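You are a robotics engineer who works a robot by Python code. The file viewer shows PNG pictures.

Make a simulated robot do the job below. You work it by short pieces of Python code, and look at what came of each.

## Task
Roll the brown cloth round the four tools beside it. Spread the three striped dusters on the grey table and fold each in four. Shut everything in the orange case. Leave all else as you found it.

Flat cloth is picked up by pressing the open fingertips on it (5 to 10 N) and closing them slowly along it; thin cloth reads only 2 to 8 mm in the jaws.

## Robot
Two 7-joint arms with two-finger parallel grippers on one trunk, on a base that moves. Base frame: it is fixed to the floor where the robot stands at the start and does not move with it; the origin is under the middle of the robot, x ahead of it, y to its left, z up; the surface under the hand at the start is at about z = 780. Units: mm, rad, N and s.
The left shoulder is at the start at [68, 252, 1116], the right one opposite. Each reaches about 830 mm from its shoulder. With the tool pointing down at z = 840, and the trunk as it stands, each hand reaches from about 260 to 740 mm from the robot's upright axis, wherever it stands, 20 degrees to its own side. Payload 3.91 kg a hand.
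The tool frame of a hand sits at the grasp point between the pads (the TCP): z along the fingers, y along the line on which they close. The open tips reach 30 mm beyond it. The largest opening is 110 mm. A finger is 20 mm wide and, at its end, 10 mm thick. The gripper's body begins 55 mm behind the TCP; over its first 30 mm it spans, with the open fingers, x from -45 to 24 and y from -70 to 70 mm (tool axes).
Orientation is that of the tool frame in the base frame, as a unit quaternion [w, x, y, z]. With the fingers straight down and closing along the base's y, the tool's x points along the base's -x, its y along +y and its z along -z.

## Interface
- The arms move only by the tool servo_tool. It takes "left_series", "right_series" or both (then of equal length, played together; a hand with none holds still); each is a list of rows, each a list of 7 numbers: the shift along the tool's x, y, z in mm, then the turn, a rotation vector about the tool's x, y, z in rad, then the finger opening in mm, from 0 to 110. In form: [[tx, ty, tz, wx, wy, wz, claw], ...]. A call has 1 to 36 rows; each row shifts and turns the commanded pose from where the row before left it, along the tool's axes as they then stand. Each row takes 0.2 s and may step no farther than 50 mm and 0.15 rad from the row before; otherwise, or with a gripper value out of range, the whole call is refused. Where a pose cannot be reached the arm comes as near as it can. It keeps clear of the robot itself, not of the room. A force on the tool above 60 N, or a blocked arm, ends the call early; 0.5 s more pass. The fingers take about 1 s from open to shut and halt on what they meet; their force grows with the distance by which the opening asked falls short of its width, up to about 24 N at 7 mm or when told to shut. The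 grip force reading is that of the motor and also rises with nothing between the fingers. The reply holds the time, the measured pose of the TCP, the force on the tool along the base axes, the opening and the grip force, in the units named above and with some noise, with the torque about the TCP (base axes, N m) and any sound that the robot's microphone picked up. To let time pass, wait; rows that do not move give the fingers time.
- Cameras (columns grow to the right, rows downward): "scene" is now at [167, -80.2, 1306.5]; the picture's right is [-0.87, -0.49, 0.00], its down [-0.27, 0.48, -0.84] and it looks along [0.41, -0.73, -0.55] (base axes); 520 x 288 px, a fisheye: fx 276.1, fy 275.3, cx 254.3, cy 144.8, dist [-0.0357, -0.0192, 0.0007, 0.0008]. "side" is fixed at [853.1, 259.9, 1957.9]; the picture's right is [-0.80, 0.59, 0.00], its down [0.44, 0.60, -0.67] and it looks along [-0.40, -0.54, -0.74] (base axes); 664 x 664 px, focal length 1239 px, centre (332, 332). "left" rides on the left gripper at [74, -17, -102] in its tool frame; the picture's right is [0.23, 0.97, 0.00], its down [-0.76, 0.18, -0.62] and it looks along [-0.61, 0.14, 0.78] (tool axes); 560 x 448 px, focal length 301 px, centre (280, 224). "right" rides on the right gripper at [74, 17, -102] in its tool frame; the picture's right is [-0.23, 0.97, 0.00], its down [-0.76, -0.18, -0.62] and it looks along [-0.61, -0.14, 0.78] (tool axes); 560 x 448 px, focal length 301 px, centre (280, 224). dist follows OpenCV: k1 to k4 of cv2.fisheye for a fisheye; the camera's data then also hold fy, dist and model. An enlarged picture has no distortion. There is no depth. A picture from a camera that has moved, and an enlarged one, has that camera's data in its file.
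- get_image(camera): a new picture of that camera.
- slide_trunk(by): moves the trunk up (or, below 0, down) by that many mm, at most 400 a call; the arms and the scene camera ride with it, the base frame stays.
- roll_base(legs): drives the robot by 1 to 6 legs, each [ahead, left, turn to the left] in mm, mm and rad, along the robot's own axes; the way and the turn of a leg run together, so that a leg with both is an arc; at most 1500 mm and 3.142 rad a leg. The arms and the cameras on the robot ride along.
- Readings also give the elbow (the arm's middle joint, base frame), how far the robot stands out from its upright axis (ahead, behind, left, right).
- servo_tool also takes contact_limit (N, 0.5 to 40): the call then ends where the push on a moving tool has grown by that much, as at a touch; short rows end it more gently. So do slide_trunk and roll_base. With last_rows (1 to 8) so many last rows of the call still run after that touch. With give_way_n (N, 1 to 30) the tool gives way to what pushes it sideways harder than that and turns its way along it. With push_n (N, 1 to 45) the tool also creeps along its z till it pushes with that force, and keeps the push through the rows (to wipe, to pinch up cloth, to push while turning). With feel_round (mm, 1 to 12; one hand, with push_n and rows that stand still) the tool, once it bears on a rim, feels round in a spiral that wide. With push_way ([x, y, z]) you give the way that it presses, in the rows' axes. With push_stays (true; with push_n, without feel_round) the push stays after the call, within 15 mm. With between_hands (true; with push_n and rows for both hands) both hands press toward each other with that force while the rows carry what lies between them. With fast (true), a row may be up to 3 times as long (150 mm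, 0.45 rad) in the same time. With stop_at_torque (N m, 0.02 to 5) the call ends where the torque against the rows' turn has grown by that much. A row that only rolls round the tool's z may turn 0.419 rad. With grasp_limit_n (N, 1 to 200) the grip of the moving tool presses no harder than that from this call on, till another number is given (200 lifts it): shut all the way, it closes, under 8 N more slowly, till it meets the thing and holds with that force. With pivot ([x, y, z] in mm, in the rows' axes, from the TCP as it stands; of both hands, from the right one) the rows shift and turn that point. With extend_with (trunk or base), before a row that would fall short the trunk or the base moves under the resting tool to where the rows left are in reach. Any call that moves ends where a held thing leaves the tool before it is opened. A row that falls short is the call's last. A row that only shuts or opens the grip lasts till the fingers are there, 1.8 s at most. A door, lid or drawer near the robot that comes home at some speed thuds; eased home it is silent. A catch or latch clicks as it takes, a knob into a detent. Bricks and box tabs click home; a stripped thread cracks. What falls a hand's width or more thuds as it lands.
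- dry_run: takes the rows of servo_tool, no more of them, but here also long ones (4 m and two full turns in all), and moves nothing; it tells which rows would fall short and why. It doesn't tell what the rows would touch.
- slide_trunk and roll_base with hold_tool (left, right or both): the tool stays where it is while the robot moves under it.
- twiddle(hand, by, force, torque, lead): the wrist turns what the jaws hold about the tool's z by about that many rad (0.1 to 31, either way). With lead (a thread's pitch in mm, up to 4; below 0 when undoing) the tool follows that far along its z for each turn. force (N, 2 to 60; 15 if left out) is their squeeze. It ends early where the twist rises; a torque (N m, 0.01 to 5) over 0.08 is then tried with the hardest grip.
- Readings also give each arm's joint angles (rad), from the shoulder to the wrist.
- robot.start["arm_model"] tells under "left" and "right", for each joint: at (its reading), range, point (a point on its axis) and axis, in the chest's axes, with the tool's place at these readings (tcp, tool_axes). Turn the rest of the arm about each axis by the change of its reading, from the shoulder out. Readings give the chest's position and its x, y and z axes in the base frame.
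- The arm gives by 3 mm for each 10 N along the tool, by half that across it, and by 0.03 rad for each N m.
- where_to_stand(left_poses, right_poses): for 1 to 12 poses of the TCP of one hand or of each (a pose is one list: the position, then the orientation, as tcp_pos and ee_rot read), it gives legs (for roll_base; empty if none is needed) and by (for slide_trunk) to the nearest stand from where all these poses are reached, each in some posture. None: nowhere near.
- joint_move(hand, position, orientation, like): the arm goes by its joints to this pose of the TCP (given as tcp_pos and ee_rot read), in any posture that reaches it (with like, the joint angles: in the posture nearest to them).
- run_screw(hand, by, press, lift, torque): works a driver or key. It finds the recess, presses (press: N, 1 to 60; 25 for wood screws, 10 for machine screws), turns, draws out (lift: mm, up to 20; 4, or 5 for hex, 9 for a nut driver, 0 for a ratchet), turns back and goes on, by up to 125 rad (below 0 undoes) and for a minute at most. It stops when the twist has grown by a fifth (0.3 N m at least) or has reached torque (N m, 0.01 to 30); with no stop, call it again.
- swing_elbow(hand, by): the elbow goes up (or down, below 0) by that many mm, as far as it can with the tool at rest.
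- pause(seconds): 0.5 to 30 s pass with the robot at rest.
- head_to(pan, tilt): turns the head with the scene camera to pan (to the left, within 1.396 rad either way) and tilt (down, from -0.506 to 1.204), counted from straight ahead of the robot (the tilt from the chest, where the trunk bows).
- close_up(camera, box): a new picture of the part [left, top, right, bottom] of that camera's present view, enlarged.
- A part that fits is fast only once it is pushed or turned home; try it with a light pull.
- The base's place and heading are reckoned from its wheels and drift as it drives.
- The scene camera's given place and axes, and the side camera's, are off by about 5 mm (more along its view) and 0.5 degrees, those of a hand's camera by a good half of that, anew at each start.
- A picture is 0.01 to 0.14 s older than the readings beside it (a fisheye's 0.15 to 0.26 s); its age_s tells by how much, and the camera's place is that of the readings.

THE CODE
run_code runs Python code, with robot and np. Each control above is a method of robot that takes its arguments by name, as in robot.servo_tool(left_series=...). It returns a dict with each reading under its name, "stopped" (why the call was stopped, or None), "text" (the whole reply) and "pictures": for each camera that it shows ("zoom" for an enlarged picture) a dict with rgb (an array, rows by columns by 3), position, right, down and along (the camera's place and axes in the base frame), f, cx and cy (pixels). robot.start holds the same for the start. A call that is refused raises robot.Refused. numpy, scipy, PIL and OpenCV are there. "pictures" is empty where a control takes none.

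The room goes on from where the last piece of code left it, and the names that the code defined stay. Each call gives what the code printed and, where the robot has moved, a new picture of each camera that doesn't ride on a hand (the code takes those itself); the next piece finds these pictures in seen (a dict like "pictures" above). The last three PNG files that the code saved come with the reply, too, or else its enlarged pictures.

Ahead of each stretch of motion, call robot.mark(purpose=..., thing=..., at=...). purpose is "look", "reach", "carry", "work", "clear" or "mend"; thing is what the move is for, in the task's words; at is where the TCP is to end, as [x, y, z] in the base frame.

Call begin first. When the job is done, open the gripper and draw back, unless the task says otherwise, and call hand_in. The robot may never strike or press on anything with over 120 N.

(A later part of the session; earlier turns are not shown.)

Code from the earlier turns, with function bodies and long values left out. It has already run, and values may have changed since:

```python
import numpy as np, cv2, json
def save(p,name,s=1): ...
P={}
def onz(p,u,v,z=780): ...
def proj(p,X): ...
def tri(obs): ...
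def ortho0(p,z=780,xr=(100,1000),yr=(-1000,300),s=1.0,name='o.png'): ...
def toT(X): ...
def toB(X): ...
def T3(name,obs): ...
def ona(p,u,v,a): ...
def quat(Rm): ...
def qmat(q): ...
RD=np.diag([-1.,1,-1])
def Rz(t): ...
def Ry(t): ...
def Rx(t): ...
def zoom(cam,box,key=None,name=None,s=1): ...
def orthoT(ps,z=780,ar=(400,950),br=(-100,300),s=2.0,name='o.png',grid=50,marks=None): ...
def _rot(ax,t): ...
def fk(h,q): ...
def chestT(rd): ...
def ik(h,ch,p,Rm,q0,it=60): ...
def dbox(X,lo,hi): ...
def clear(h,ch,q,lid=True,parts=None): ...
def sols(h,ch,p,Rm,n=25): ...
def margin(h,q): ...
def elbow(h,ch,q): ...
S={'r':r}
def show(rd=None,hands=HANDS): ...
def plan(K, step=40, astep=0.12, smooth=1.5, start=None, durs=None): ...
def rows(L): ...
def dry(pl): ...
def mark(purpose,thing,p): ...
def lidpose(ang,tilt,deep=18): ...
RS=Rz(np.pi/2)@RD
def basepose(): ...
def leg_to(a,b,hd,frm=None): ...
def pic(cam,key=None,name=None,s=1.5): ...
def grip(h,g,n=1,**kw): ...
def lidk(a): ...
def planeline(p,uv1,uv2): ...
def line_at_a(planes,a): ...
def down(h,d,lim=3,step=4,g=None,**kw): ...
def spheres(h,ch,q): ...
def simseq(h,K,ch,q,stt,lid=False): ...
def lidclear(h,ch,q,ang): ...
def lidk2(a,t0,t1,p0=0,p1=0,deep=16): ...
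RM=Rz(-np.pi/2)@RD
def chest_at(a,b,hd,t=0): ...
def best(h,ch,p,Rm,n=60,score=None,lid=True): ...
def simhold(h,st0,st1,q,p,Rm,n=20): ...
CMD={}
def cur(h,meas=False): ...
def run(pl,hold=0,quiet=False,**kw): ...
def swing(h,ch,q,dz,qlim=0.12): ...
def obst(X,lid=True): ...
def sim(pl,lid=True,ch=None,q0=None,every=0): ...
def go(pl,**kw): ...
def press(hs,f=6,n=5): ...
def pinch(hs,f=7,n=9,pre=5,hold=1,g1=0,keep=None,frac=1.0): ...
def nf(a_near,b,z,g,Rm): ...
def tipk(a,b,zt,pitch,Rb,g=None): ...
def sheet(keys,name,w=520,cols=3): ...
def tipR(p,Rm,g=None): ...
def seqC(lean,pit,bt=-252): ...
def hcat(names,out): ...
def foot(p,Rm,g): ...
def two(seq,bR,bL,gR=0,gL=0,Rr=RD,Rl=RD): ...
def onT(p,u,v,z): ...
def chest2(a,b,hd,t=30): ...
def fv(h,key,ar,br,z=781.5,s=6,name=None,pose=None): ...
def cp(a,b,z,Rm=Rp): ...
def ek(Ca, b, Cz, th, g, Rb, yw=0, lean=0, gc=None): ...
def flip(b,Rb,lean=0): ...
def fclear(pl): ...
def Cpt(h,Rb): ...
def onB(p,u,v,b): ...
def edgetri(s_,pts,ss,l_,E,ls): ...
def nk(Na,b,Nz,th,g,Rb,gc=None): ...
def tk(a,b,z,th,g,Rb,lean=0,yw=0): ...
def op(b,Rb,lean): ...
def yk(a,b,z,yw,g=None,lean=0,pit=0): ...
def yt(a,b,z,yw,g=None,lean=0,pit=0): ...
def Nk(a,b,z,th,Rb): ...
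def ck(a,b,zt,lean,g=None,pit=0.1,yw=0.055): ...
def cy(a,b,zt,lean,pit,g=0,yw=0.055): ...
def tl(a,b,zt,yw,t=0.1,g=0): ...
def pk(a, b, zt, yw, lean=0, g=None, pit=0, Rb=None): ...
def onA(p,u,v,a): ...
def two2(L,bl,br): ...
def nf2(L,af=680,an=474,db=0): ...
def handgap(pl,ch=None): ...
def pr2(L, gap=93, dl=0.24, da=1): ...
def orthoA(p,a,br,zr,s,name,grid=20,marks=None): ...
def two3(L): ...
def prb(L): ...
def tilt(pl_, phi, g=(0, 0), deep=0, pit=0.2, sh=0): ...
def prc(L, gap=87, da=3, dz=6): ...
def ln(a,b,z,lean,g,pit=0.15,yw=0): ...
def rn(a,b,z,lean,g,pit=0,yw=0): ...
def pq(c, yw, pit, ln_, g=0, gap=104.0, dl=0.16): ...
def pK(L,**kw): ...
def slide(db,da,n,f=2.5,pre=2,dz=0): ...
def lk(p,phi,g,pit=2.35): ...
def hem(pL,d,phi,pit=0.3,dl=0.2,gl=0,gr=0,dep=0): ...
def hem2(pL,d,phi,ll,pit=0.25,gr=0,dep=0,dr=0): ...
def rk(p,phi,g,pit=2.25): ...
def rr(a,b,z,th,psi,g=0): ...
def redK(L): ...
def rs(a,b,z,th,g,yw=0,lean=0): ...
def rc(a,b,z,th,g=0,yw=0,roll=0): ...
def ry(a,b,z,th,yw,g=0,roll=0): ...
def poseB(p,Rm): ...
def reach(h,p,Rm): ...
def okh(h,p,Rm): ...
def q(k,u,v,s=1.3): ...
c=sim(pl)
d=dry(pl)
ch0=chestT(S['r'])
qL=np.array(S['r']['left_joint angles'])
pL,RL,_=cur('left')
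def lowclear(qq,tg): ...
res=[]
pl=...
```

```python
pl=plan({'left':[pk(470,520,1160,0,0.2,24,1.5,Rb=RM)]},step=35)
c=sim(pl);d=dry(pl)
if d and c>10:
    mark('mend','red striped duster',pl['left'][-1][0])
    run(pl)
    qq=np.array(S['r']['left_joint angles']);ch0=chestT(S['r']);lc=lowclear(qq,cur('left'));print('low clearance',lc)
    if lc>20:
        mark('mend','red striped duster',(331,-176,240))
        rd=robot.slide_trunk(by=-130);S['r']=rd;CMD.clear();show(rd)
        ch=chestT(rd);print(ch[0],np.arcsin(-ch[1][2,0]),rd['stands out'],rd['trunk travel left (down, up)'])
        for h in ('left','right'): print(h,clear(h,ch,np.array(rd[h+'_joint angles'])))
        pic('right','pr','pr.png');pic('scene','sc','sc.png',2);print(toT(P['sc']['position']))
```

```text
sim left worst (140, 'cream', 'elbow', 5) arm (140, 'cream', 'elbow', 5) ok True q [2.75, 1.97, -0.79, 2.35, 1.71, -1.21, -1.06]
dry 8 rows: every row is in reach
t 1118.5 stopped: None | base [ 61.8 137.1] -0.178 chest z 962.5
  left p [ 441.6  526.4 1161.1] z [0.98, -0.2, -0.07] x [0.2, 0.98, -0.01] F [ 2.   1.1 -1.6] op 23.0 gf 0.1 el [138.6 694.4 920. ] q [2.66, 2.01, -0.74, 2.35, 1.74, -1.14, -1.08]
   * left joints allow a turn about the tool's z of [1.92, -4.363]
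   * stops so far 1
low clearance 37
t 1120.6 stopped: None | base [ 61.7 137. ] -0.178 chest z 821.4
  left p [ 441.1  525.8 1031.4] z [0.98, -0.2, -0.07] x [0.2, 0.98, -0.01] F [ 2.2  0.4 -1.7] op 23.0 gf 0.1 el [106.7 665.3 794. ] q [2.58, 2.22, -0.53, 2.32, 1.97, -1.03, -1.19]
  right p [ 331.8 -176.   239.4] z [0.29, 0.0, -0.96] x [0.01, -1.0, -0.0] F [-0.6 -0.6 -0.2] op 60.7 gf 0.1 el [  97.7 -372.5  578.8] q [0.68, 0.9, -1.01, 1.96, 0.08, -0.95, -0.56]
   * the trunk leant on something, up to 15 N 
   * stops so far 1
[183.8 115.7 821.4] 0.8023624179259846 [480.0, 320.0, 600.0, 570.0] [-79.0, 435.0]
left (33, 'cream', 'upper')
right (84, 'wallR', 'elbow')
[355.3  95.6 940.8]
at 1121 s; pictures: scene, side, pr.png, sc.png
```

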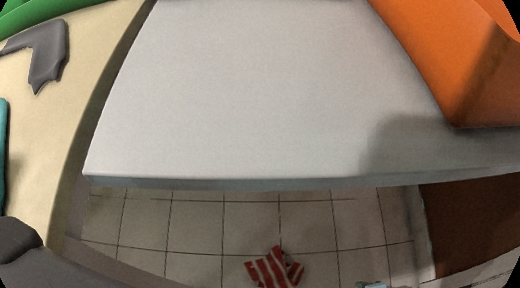

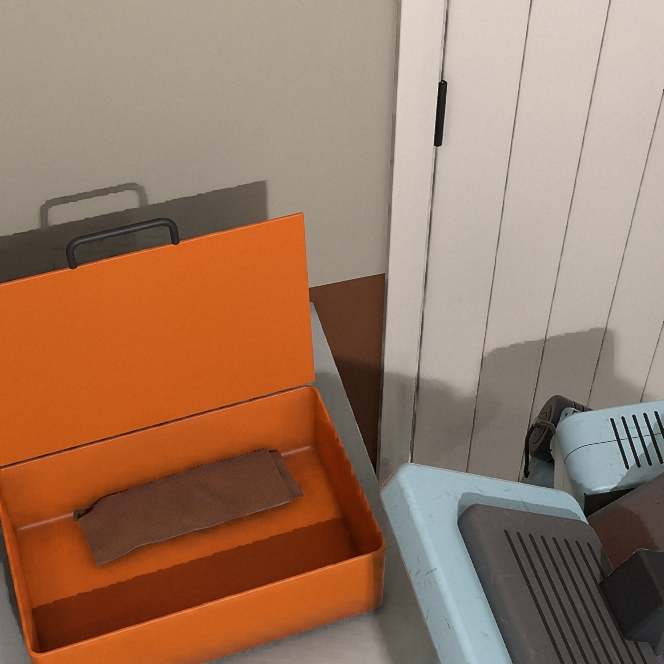

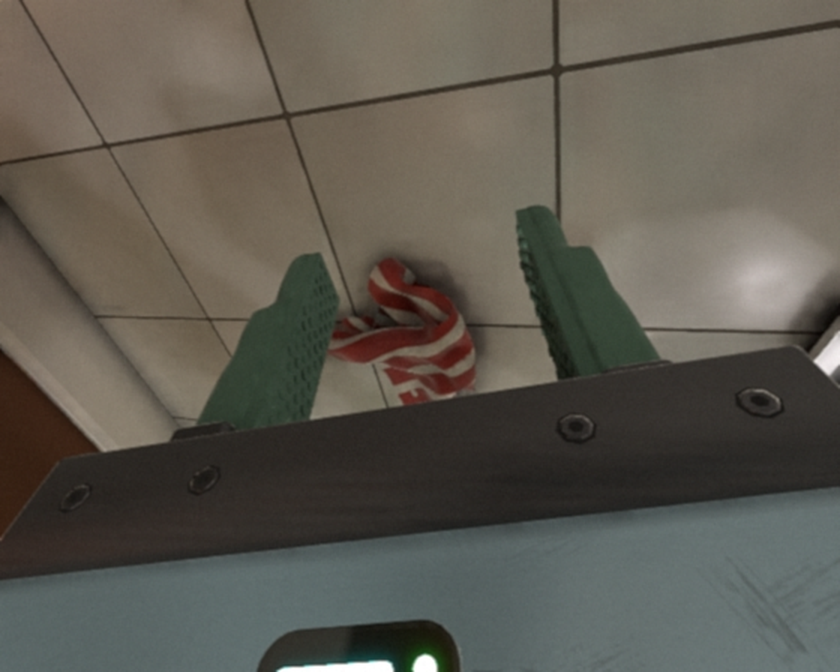

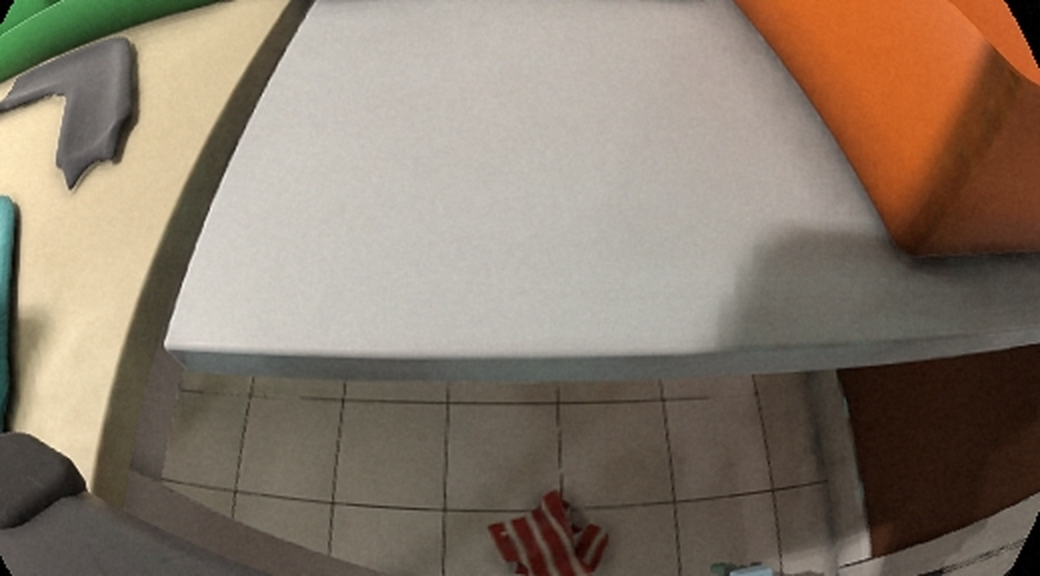

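```python
print(S['r']['text'][:500])
a0,b0,h0=basepose();leg=leg_to(a0-110,b0,h0)
mark('mend','red striped duster',(222,-176,240))
rd=robot.roll_base(legs=[leg]);S['r']=rd;CMD.clear();show(rd)
ch=chestT(rd);print(ch[0],np.arcsin(-ch[1][2,0]),rd['stands out'],rd['trunk travel left (down, up)'])
pic('right','pr','pr.png');pic('scene','sc','sc.png',2);pic('left','pl','pl.png')
```

```text
clock: 1120.6
left_tcp_pos: [599.1, 334.9, 1031.4]
left_ee_rot: [0.599, 0.638, 0.357, 0.326]
left_ft_force: [2.2, -0.4, -1.7]
left_torque: [-0.11, -0.17, -0.12]
left_opening: 23.0
left_grip_force: 0.1
left_joint angles: [2.576, 2.217, -0.534, 2.316, 1.967, -1.028, -1.192]
left_elbow: [336.0, 584.0, 794.0]
right_tcp_pos: [247.7, -282.4, 239.4]
right_ee_rot: [0.085, -0.565, 0.812, -0.122]
right_ft_force: [-0.8, -0.3, -0.2]
right_torque: [0.06, -0.11, 0.06]
right_opening: 60.7
right_grip_force: 0.1
t 1122.0 stopped: None | base [-51.1 138.9] -0.18 chest z 821.5
  left p [ 330.8  526.3 1031.1] z [0.98, -0.2, -0.07] x [0.2, 0.98, -0.01] F [ 2.1  0.8 -1.7] op 23.0 gf 0.2 el [ -3.9 667.  794.1] q [2.58, 2.22, -0.54, 2.32, 1.97, -1.03, -1.19]
  right p [ 219.9 -175.3  239.2] z [0.29, 0.0, -0.96] x [0.01, -1.0, -0.0] F [-0.8 -0.3 -0.1] op 60.7 gf 0.1 el [ -15.  -371.6  578.9] q [0.69, 0.89, -1.01, 1.96, 0.08, -0.95, -0.56]
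   * stops so far 1
[ 72.2 116.1 821.5] 0.8022185458253684 [480.0, 320.0, 600.0, 570.0] [-79.0, 435.0]
at 1122 s; pictures: scene, side, pr.png, sc.png, pl.png
```

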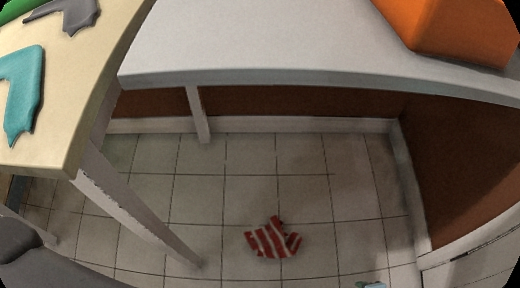

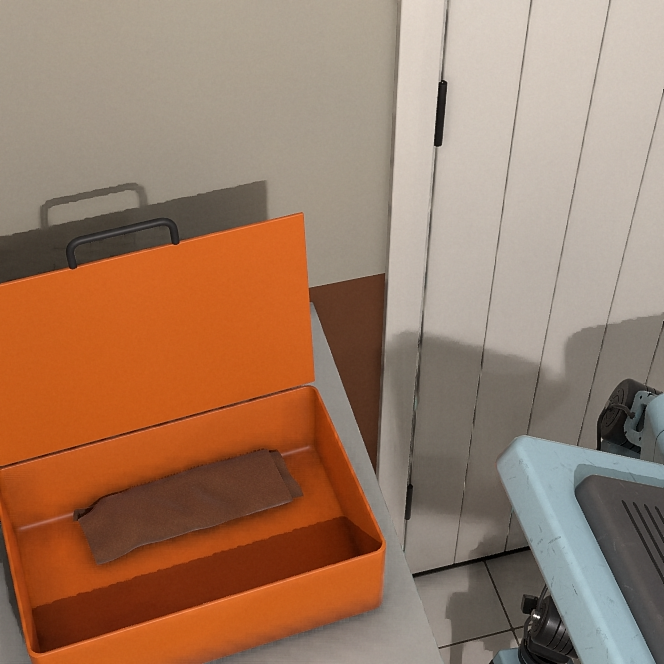

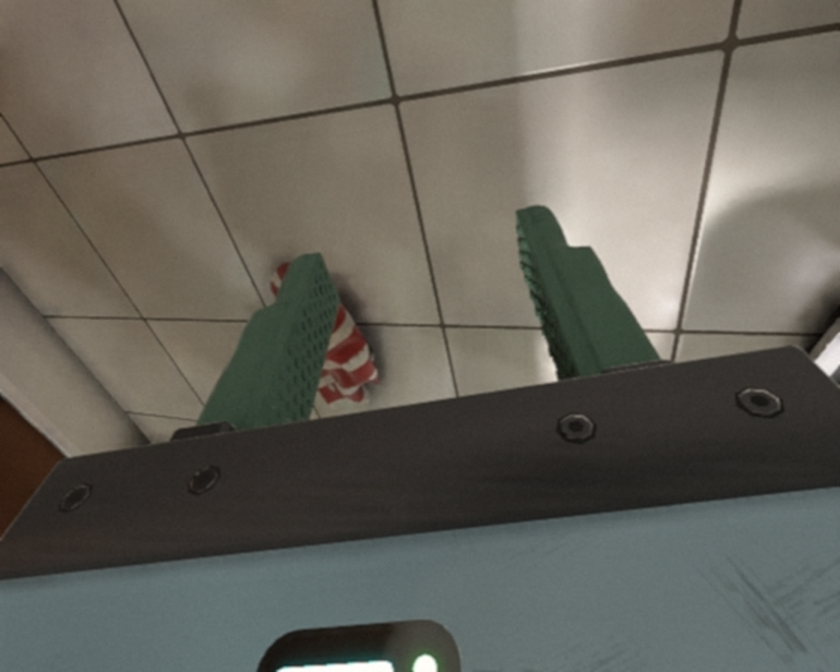

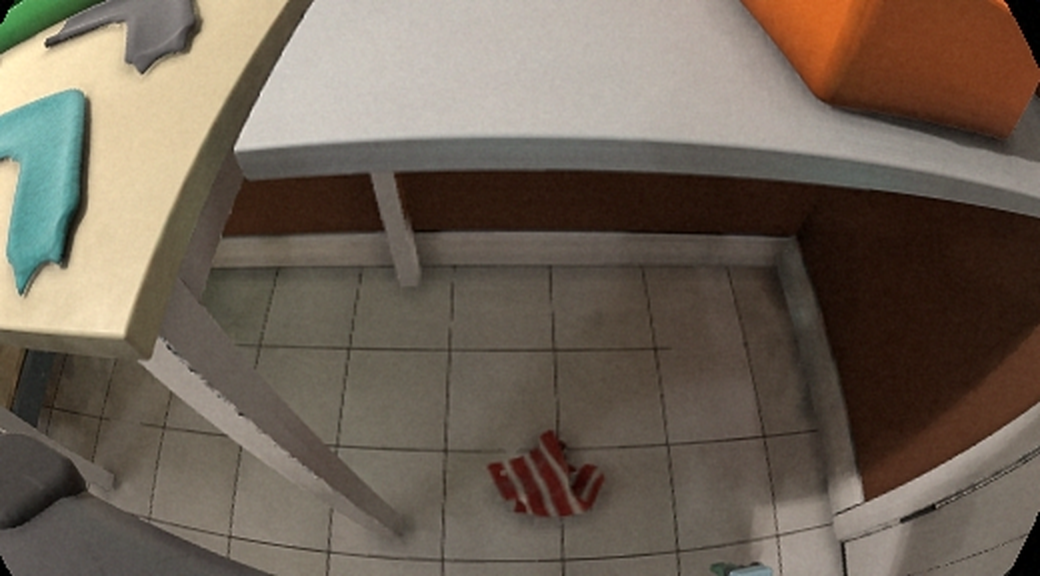

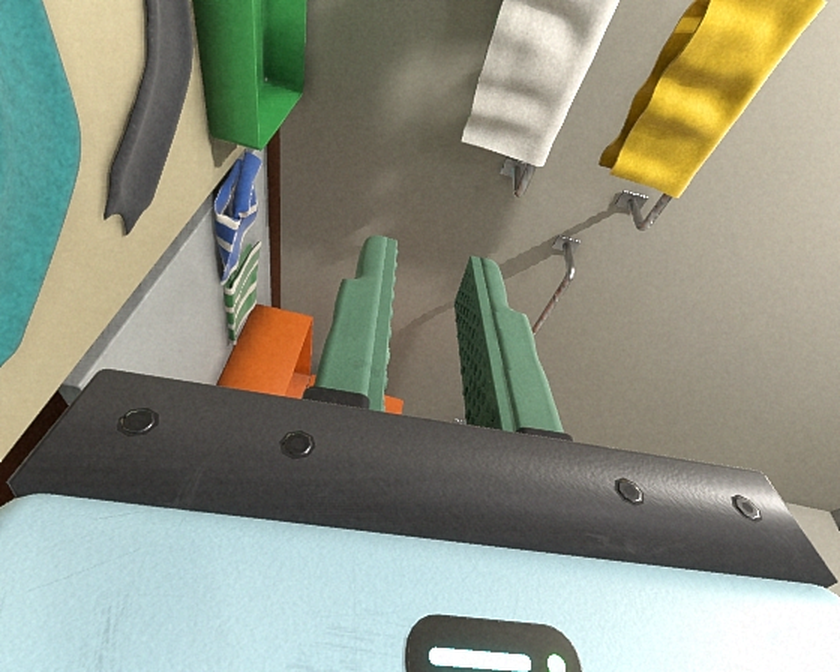

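```python
print('cream corner',onT(P['sc'],128/2,340/2,780),'front',onT(P['sc'],5/2,330/2,780),'leg foot',onT(P['sc'],403/2,537/2,0),'grey corner',onT(P['sc'],236/2,150/2,780))
zoom('scene',[235,205,315,270],'z1');orthoT(P['z1'],5,(330,590),(-110,170),3.2,'o.png',20)
for (a,b,yw) in [(435,-40,0.2),(395,0,0.3),(390,60,0.4),(447,128,0.5)]:
    for th in (0.25,0.45,0.65):
        kk=rs(a,b,0,th,36,yw);print(a,b,th,reach('right',kk[0],kk[1]))
```

```text
cream corner [326.6 246.8 780. ] front [328.6 348.7 780. ] leg foot [354.4 272.4   0. ] grey corner [430.6 223.7 780. ]
435 -40 0.25 legs: [[75.0, -75.0, 0.0], [0.0, 0.0, 1.047]] by: 0.0
435 -40 0.45 legs: None by: None
435 -40 0.65 legs: None by: None
395 0 0.25 legs: [[75.0, 75.0, 0.0], [0.0, 0.0, 0.524]] by: 0.0
395 0 0.45 legs: None by: None
395 0 0.65 legs: None by: None
390 60 0.25 legs: [[75.0, 75.0, 0.0], [0.0, 0.0, 0.524]] by: 0.0
390 60 0.45 legs: None by: None
390 60 0.65 legs: None by: None
447 128 0.25 legs: [[75.0, 0.0, 0.0], [0.0, 0.0, 1.047]] by: 0.0
447 128 0.45 legs: [[150.0, -150.0, 0.0], [0.0, 0.0, 1.571]] by: 0.0
447 128 0.65 legs: None by: None
at 1122 s; pictures: scene, side, o.png
```

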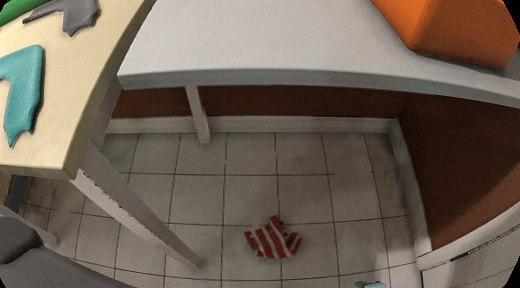

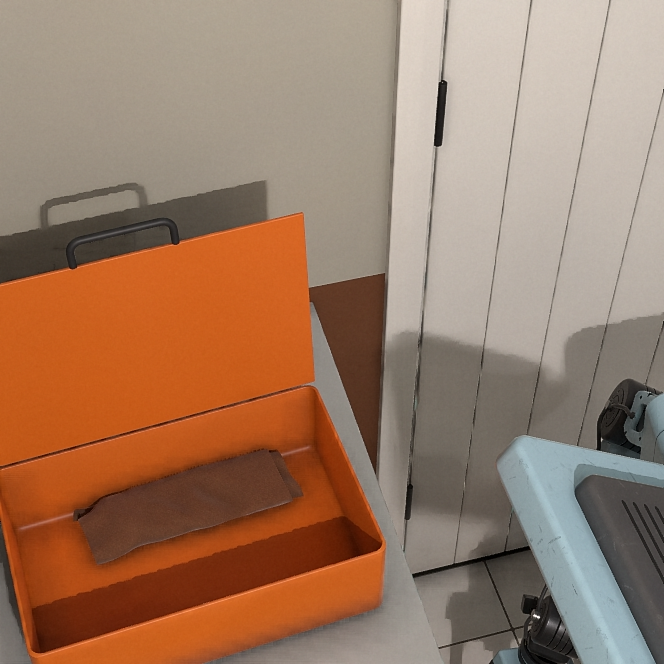

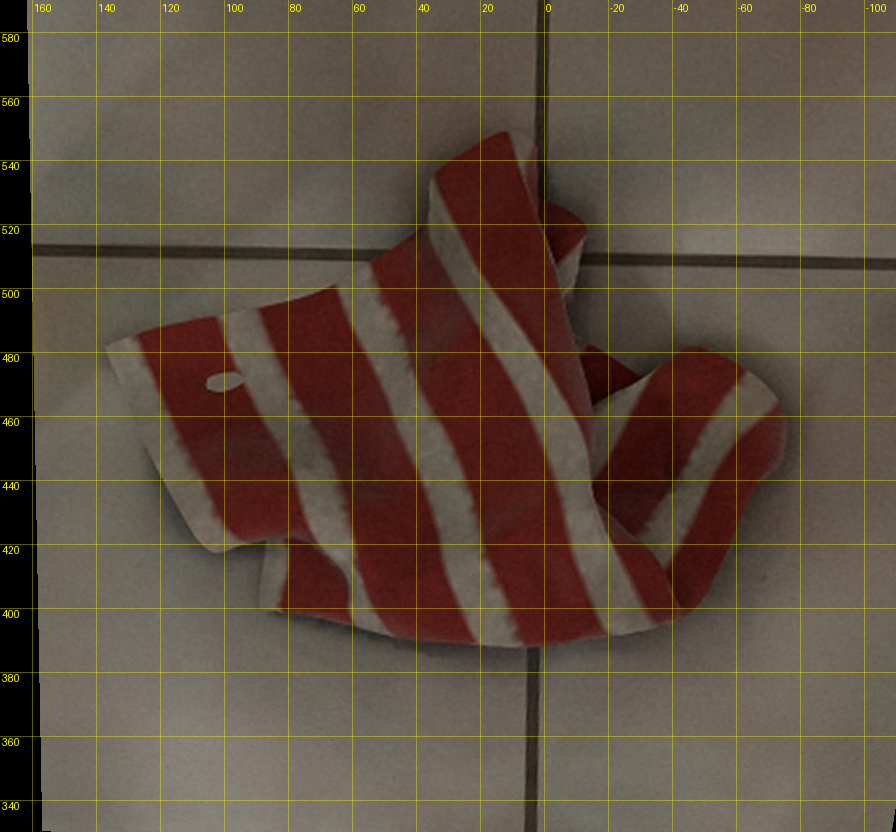

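```python
mark('mend','red striped duster',(220,-175,165))
rd=robot.slide_trunk(by=-76);S['r']=rd;CMD.clear();show(rd)
ch=chestT(rd);print(ch[0],np.arcsin(-ch[1][2,0]),rd['stands out'],rd['trunk travel left (down, up)'])
for (a,b,yw) in [(440,-45,0.2),(400,-20,0.3),(400,60,0.4),(455,122,0.5)]:
    for th in (0.3,0.5,0.7):
        pl=plan({'right':[rs((a+230)/2+30,-175,110,th,50,yw/2),rs(a,b,60,th,50,yw),rs(a,b,0,th,50,yw)]},step=60,astep=0.3,smooth=0)
        print(a,b,th,end=' ');t_=robot.dry_run(right_series=rows(pl['right']))['text'];print(len(pl['right'])-1,t_[:260])
```

```text
t 1123.5 stopped: None | base [-51.6 138.9] -0.18 chest z 758.6
  left p [330.4 526.3 955. ] z [0.98, -0.2, -0.07] x [0.2, 0.98, -0.01] F [ 2.5  0.7 -1.2] op 23.0 gf 0.1 el [  4.2 659.3 711.1] q [2.7, 2.25, -0.58, 2.34, 2.0, -1.06, -1.22]
  right p [ 219.5 -175.1  163.2] z [0.29, 0.0, -0.96] x [0.01, -1.0, 0.0] F [-1.  -0.4 -0.1] op 60.7 gf 0.2 el [ -33.3 -351.9  504. ] q [0.55, 0.82, -0.84, 1.93, 0.04, -0.92, -0.68]
   * stops so far 1
[ 87.8 113.4 758.6] 0.8306946567043905 [500.0, 310.0, 600.0, 560.0] [-3.0, 511.0]
440 -45 0.3 6 every row is in reach
440 -45 0.5 6 every row is in reach
440 -45 0.7 6 every row is in reach
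400 -20 0.3 6 every row is in reach
400 -20 0.5 6 every row is in reach
400 -20 0.7 6 every row is in reach
400 60 0.3 8 every row is in reach
400 60 0.5 7 every row is in reach
400 60 0.7 7 every row is in reach
455 122 0.3 9 right hand would fall short: row 9 (row 9: the arm would meet the robot's body; short by 43.0 mm and 0.0 rad; no clear posture reaches the last pose from here; it does with the base 141.0 mm ahead and 141.0 to the left; with extend_with the robot looks for a p
455 122 0.5 9 right hand would fall short: row 9 (row 9: the arm is stretched; short by 27.0 mm and 0.0 rad; no clear posture reaches the last pose from here; it does with the base 141.0 mm ahead and 141.0 to the left; with extend_with the robot looks for a place from which
455 122 0.7 9 right hand would fall short: row 9 (row 9: the arm is stretched; short by 27.0 mm and 0.0 rad; no clear posture reaches the last pose from here; with extend_with the robot looks for a place from which the rows are in reach)
at 1124 s; pictures: scene, side
```

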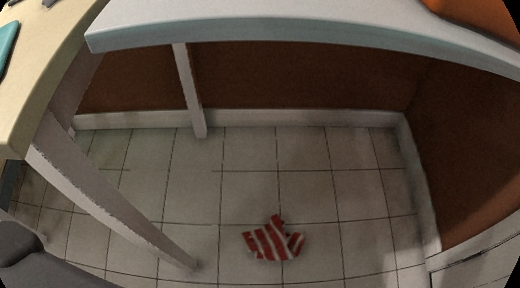

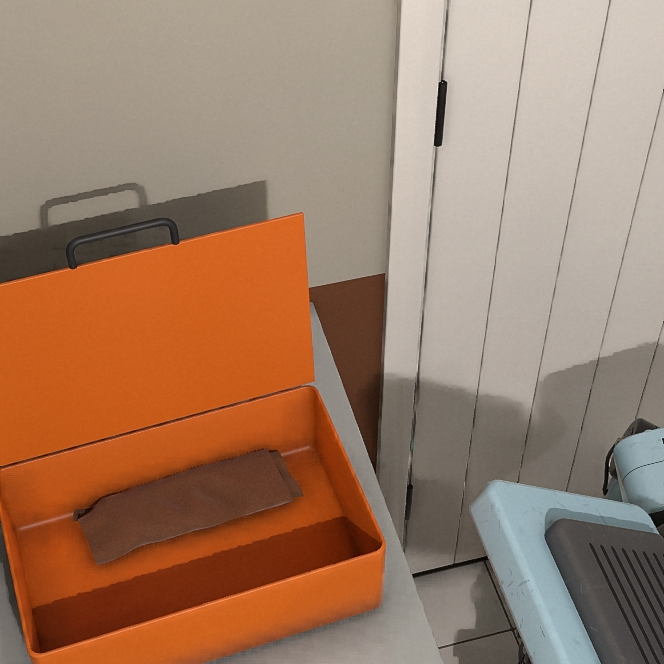

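```python
def fl(a,b,z,th,g,yw): return tipR((a,b,z),Rz(yw)@Ry(-th)@RD,g)
pl=plan({'right':[pk(330,-110,130,-0.45,0.0,40,0.3,Rb=RS),fl(412,80,55,0.45,32,0.55)]},step=38,astep=0.13)
c=sim(pl);d=dry(pl)
for kk in [fl(425,95,0,0.45,32,0.55),fl(415,90,0,0.35,32,0.55),fl(400,90,0,0.3,32,0.55)]:
    p2=plan({'right':[pk(330,-110,130,-0.45,0.0,40,0.3,Rb=RS),fl(412,80,55,0.45,32,0.55),kk]},step=38,astep=0.13);dry(p2)
if d:
    mark('mend','red striped duster',pl['right'][-1][0])
    run(pl)
    pic('right','pr','pr.png');fv('right','pr',(360,520),(20,180),z=2,s=5,name='a.png')
```

```text
 sim right worst (105, 'wallR', 'elbow', 0) arm (105, 'wallR', 'elbow', 0) ok True q [0.86, -0.1, -0.63, 1.03, -0.02, -0.67, -0.1]
dry 11 rows: every row is in reach
dry 13 rows: every row is in reach
dry 13 rows: every row is in reach
dry 13 rows: every row is in reach
t 1126.5 stopped: None | base [-51.6 138.9] -0.18 chest z 758.5
  right p [401.6  73.1  82.1] z [0.37, 0.22, -0.9] x [-0.77, -0.47, -0.44] F [-1.1 -0.3 -0.2] op 31.7 gf 0.2 el [ 112.7 -116.5  415. ] q [0.93, -0.03, -0.81, 1.03, 0.01, -0.67, 0.08]
   * right joints allow a turn about the tool's z of [0.0, -4.712]
   * stops so far 1
at 1127 s; pictures: scene, side, pr.png, a.png
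```

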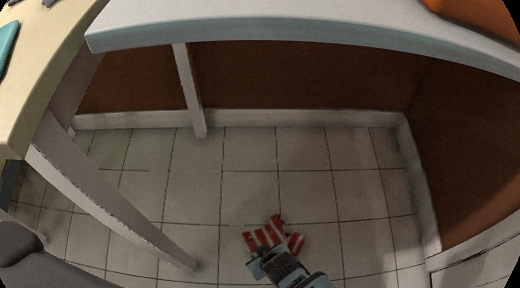

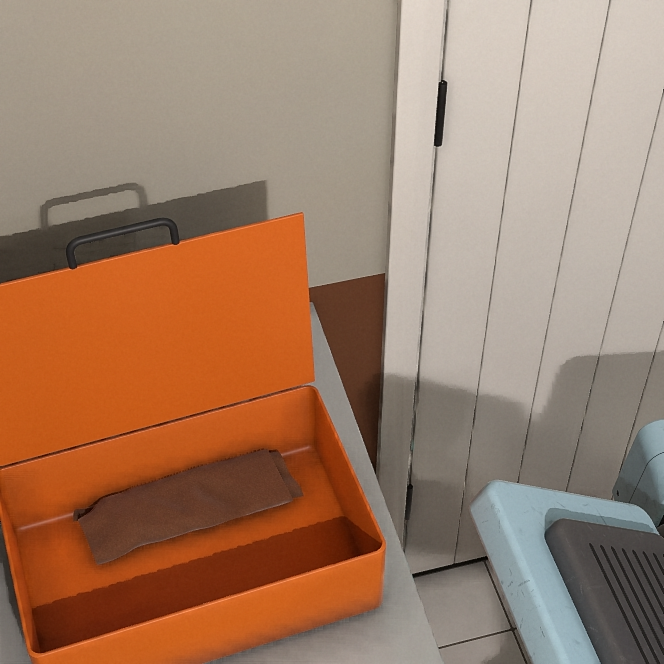

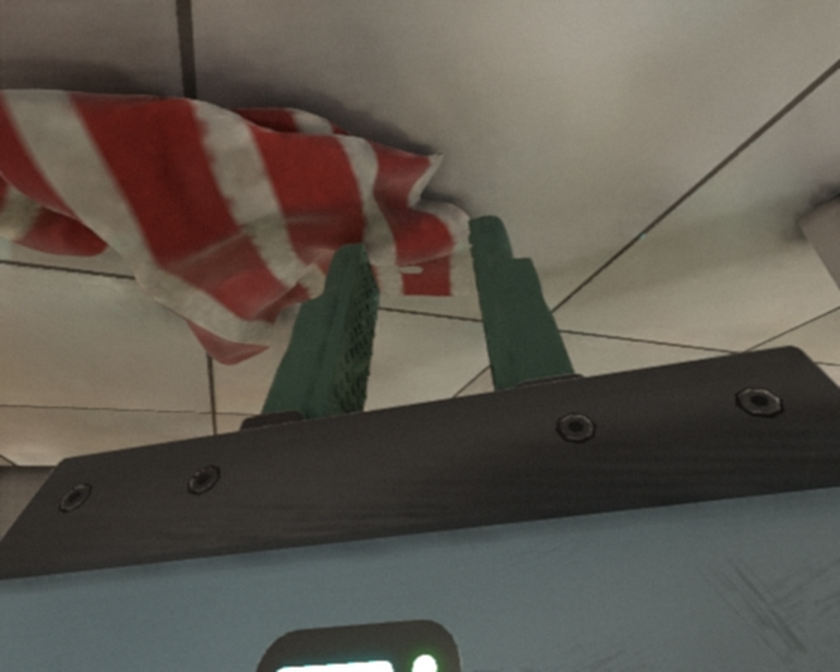

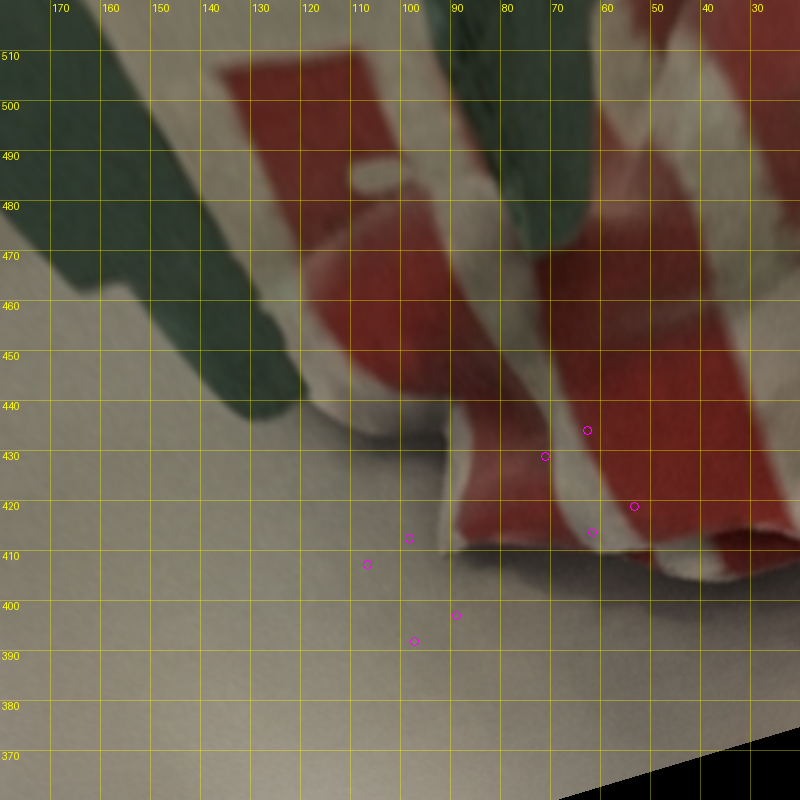

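```python
zoom('right',[190,55,330,165],'z2','z2.png',1.7)
zoom('scene',[235,205,315,270],'z1','z1.png',1.7)
```

```text
at 1127 s; pictures: z2.png, z1.png
```

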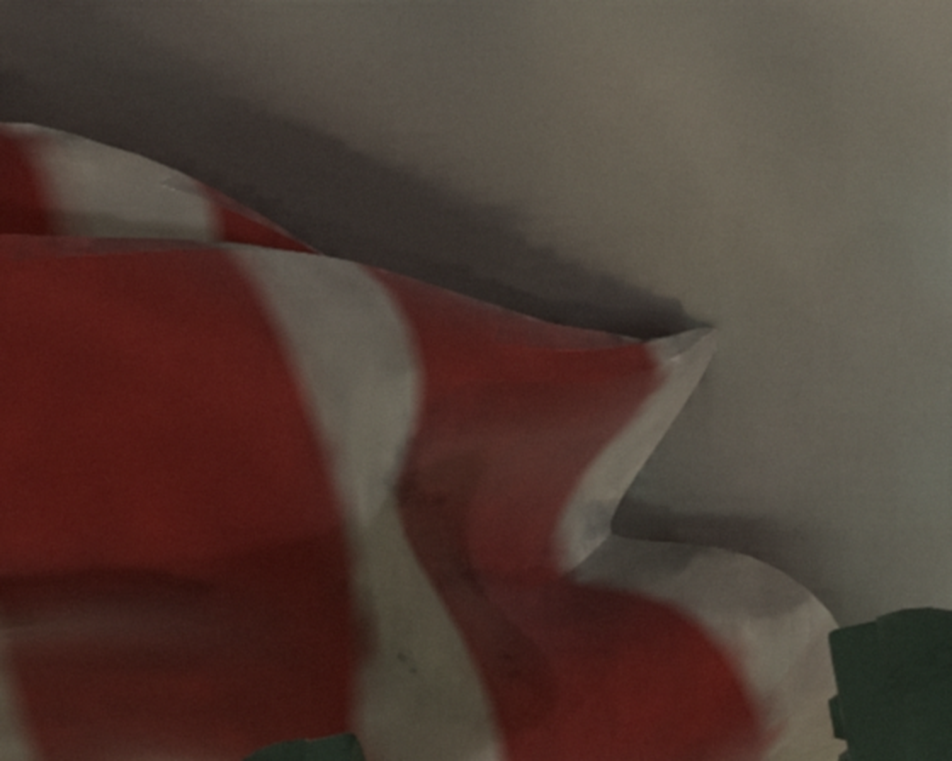

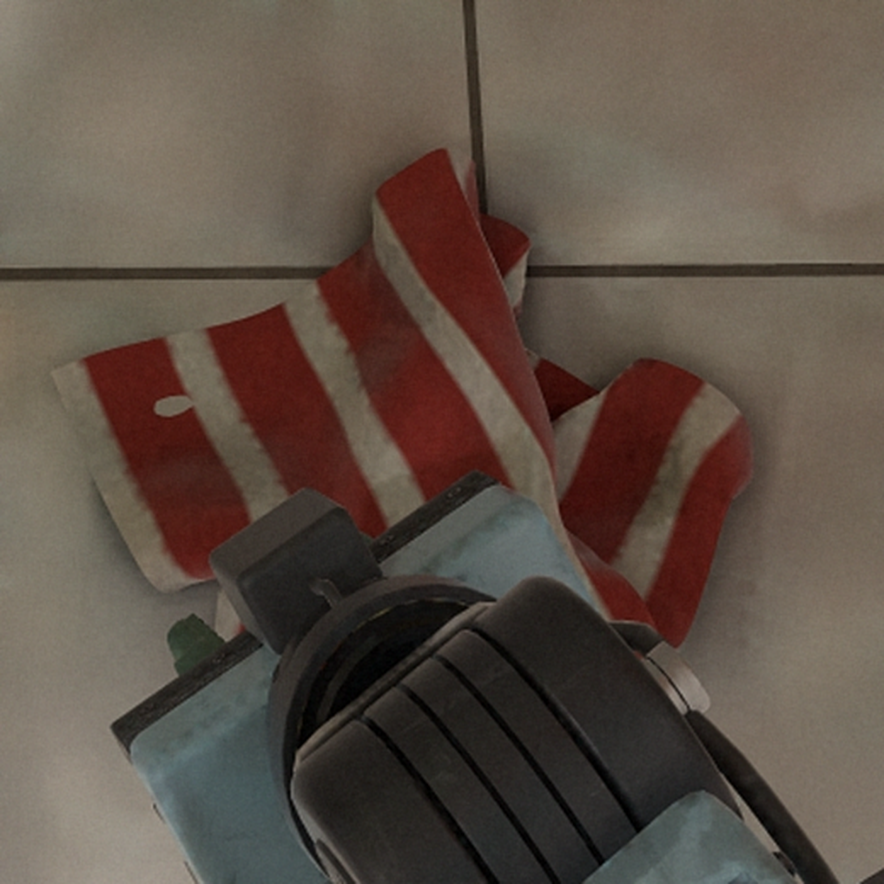

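```python
for z in (0,6,12):
    print(z,'joint a',[onT(P['pr'],u/1.5,v/1.5,z)[:2].round(0).tolist() for u,v in [(5,263),(130,278),(400,310),(620,335)]],'b lines',[onT(P['pr'],u/1.5,v/1.5,z)[:2].round(0).tolist() for u,v in [(185,10),(190,90),(835,65),(560,308)]],'red end',onT(P['pr'],453/1.5,296/1.5,z+1)[:2].round(0))
zoom('scene',[200,165,360,288],'z3')
im=P['z3']['rgb'];print(im.shape)
orthoT(P['z3'],0,(290,730),(-260,260),1.8,'o.png',50)
```

```text
0 joint a [[522.0, -83.0], [524.0, -34.0], [532.0, 113.0], [539.0, 296.0]] b lines [[383.0, 4.0], [408.0, 4.0], [339.0, 214.0], [510.0, 219.0]] red end [508. 139.]
6 joint a [[512.0, -79.0], [515.0, -31.0], [522.0, 109.0], [529.0, 285.0]] b lines [[379.0, 5.0], [403.0, 5.0], [337.0, 206.0], [501.0, 211.0]] red end [499. 135.]
12 joint a [[503.0, -74.0], [505.0, -28.0], [512.0, 106.0], [519.0, 273.0]] b lines [[375.0, 6.0], [398.0, 6.0], [335.0, 198.0], [492.0, 203.0]] red end [490. 130.]
(520, 520, 3)
at 1127 s; pictures: o.png
```

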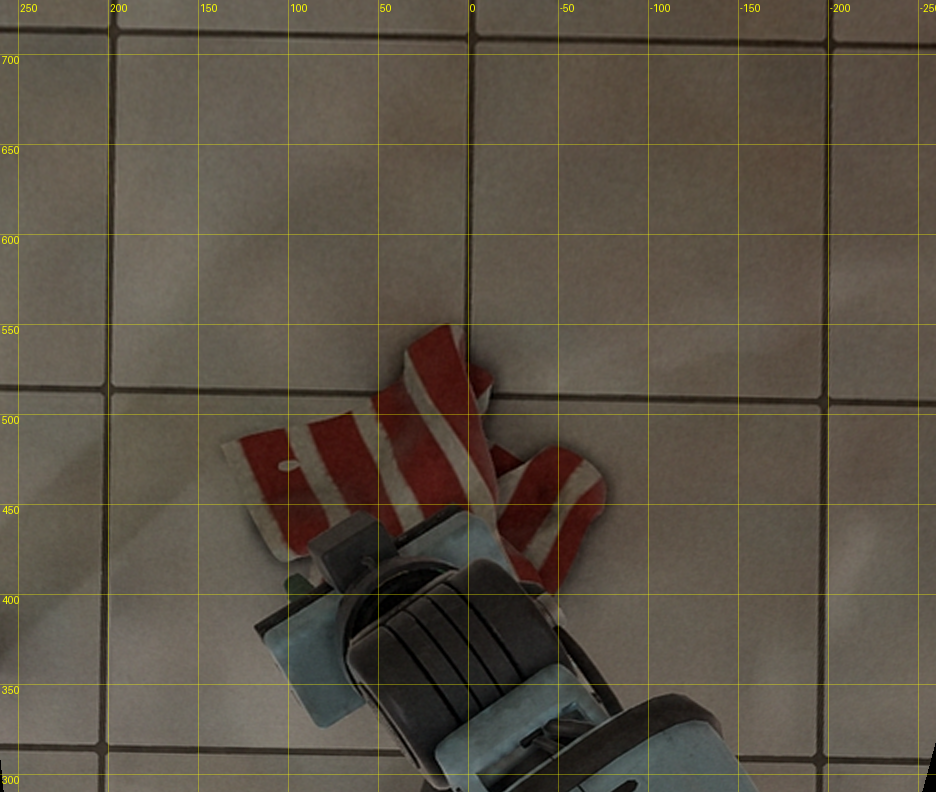

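```python
pl=plan({'right':[fl(443,88,24,0.48,26,0.55)]},step=20)
full=plan({'right':[fl(443,88,24,0.48,26,0.55),fl(443,88,8,0.48,26,0.55),fl(358,38,8,0.48,26,0.55)]},step=20)
if dry(full):
    mark('mend','red striped duster',fl(358,38,8,0.48,26,0.55)[0])
    run(pl,quiet=True)
    pl=plan({'right':[fl(443,88,4,0.48,26,0.55)]},step=4,smooth=0)
    rd=run(pl,contact_limit=2.5)
    print(cur('right',True)[0]+30*cur('right',True)[1][:,2])
```

```text
dry 10 rows: every row is in reach
t 1129.3 stopped: stopped in row 6 (right hand): the force on the tool changed by as much as was asked; the commanded pose now lies on the row's line, as far along as the tool got | base [-51.6 138.9] -0.18 chest z 758.5
  right p [430.9  82.1  37.5] z [0.4, 0.25, -0.88] x [-0.76, -0.46, -0.47] F [-0.8 -0.5  0.7] op 26.0 gf 0.2 el [191.2 -64.2 446.9] q [1.15, -0.23, -0.81, 0.38, 0.09, -0.28, 0.04]
   * right hand out of reach, approached as far as the arm can row 6 (row 6: the arm is stretched; short by 3.0 mm and 0.0 rad)
   * right joints allow a turn about the tool's z of [0.175, -4.538]
   * stops so far 1
   * stopped in row 6 (right hand) the force on the tool changed by as much as was asked; the commanded pose now lies on the row's line, as far along as the tool got
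[443.   89.4  11. ]
at 1129 s; pictures: scene, side
```

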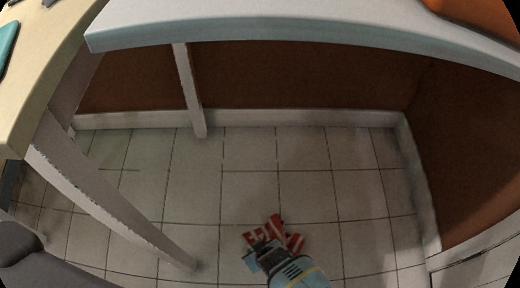

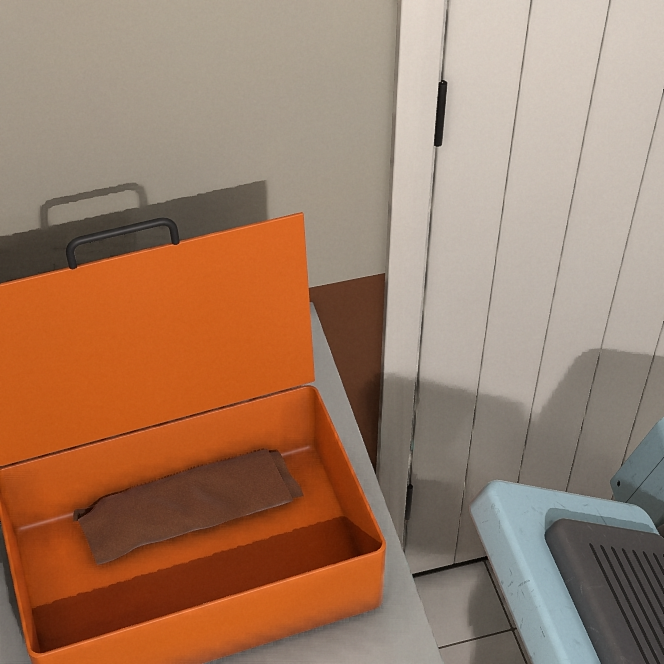

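```python
Rm=cur('right')[1];dv=Rm.T@np.array([-88.,-50,0])/7
rd=robot.servo_tool(right_series=[[0,0,0,0,0,0,26]]+[[*map(float,dv),0,0,0,26]]*7,push_n=2.5,push_way=[float(x) for x in Rm.T@np.array([0,0,-1.])]);S['r']=rd;CMD.pop('right',None);show(rd,['right'])
pic('right','pr','pr.png');zoom('scene',[235,215,315,285],'z1','z1.png',1.7)
```

```text
t 1131.3 stopped: None | base [-51.6 138.9] -0.18 chest z 758.5
  right p [344.2  32.4  38.1] z [0.41, 0.24, -0.88] x [-0.75, -0.46, -0.48] F [0.8 1.  3.5] op 25.8 gf 0.1 el [  73.5 -140.   410. ] q [0.82, 0.06, -0.79, 0.99, 0.0, -0.45, 0.07]
   * right joints allow a turn about the tool's z of [0.349, -5.061]
   * stops so far 1
at 1131 s; pictures: scene, side, pr.png, z1.png
```

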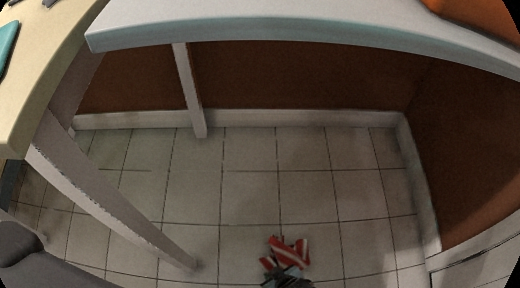

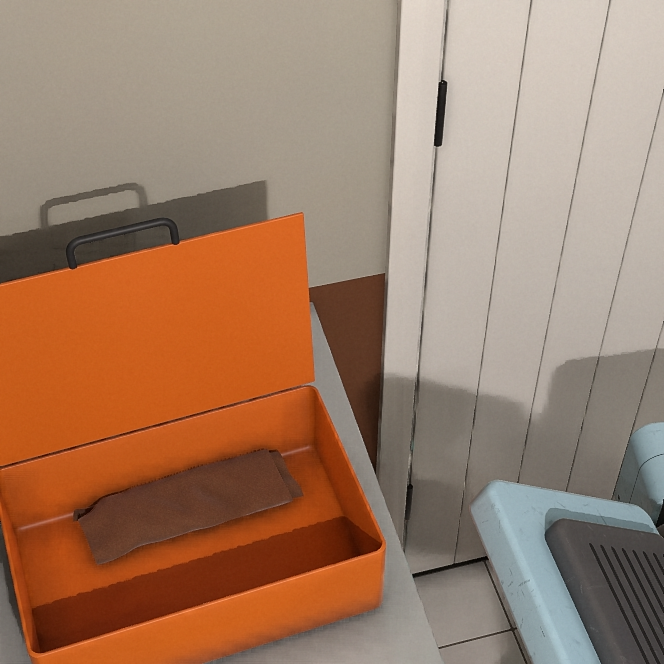

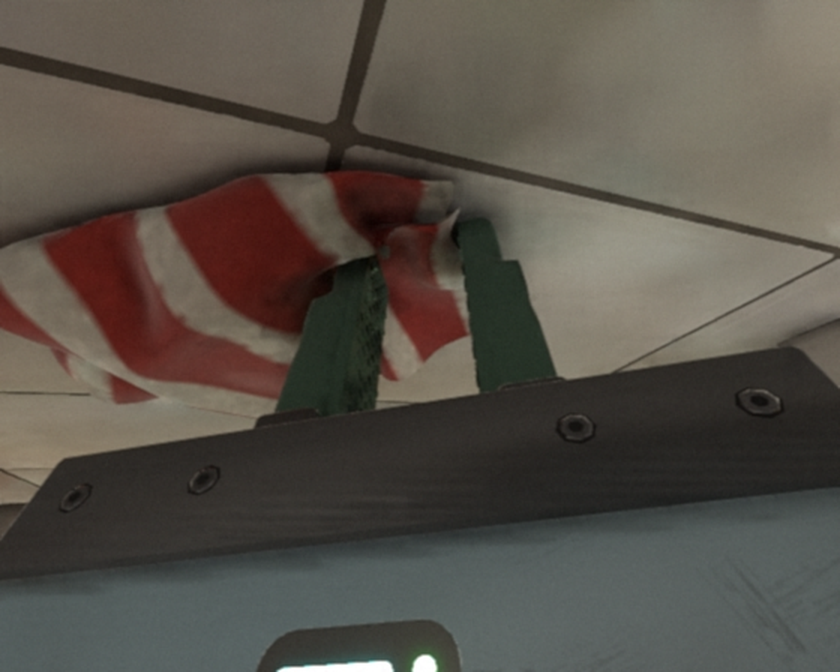

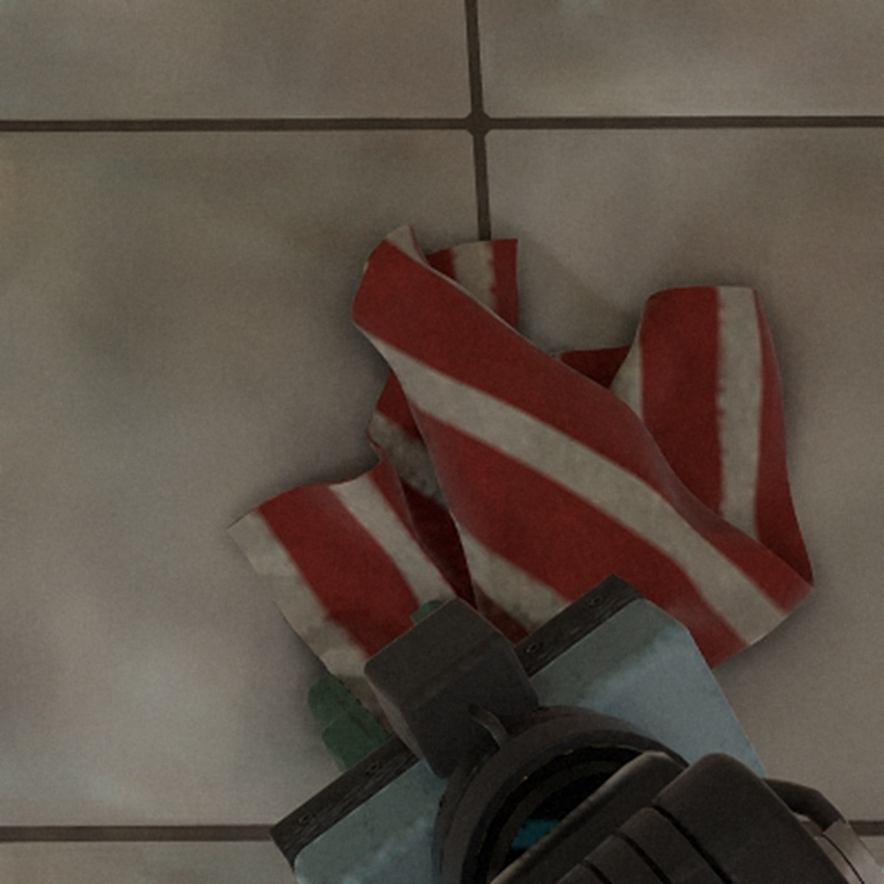

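```python
p_,R_,_=cur('right',True)
for s_ in (-1,1):
    for x_ in (-10,10): print((p_+R_@[x_,s_*18,30]).round(0))
for z in (8,20,30): print(z,'corner',onT(P['z1'],226/1.7,527/1.7,z),'fingertip far edge',onT(P['z1'],326/1.7,675/1.7,z))
T3('hem red end',[q('z1',259,508,1.7),q('pr',470,335,1.5)])
T3('hem stripe2',[q('z1',330,485,1.7),q('pr',423,363,1.5)])
T3('hem stripe2b',[q('z1',370,473,1.7),q('pr',398,379,1.5)])
orthoT(P['z1'],14,(320,500),(-100,110),4,'o.png',20)
```

```text
[373.  29.  16.]
[358.  20.   7.]
[355.  60.  16.]
[340.  51.   7.]
8 corner [390.7  85.2   8. ] fingertip far edge [350.8  57.4   8. ]
20 corner [388.9  85.3  20. ] fingertip far edge [349.5  57.9  20. ]
30 corner [387.4  85.4  30. ] fingertip far edge [348.5  58.3  30. ]
hem red end [394.6  75.   16.7] [0.5 0.5]
hem stripe2 [398.6  54.   28.4] [0.9 0.9]
hem stripe2b [400.4  42.9  34.9] [0.6 0.6]
at 1131 s; pictures: o.png
```

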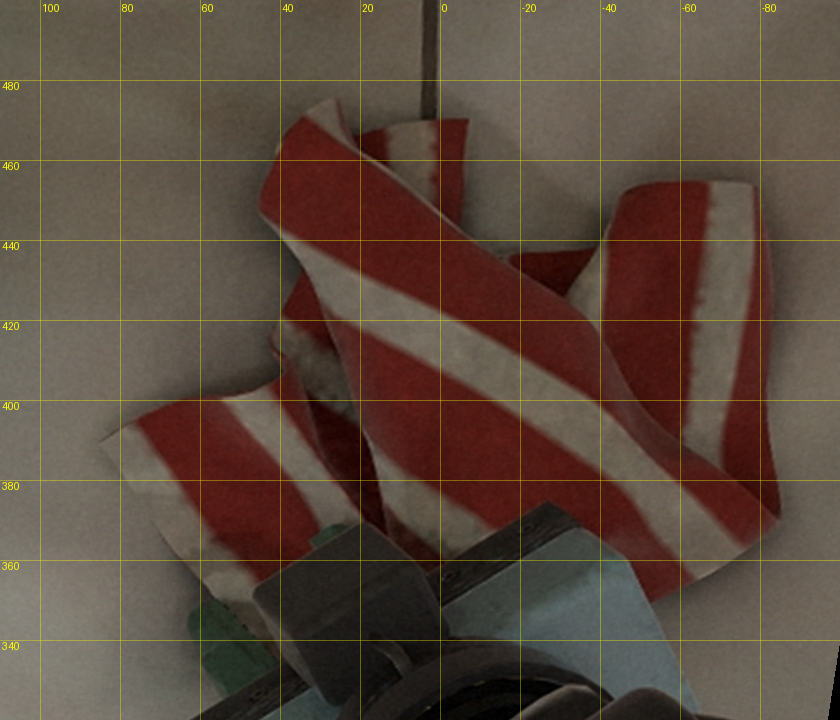

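```python
pl=plan({'right':[fl(358,41,34,0.45,30,0.58),fl(384,68,34,0.34,32,0.65),fl(384,68,13,0.34,32,0.65)]},step=[12,16,9])
if dry(pl):
    mark('mend','red striped duster',pl['right'][-1][0])
    run(pl)
    pic('right','pr','pr.png');zoom('scene',[235,215,315,285],'z1','z1.png',1.7)
```

```text
dry 9 rows: every row is in reach
t 1133.4 stopped: None | base [-51.6 138.9] -0.18 chest z 758.5
  right p [374.6  60.8  41.2] z [0.26, 0.2, -0.94] x [-0.75, -0.57, -0.33] F [-0.7 -0.5 -0.1] op 31.7 gf 0.2 el [ 131.3 -111.6  419.1] q [0.98, -0.05, -0.86, 0.83, 0.13, -0.63, -0.05]
   * right joints allow a turn about the tool's z of [0.175, -4.363]
   * stops so far 1
at 1133 s; pictures: scene, side, pr.png, z1.png
```

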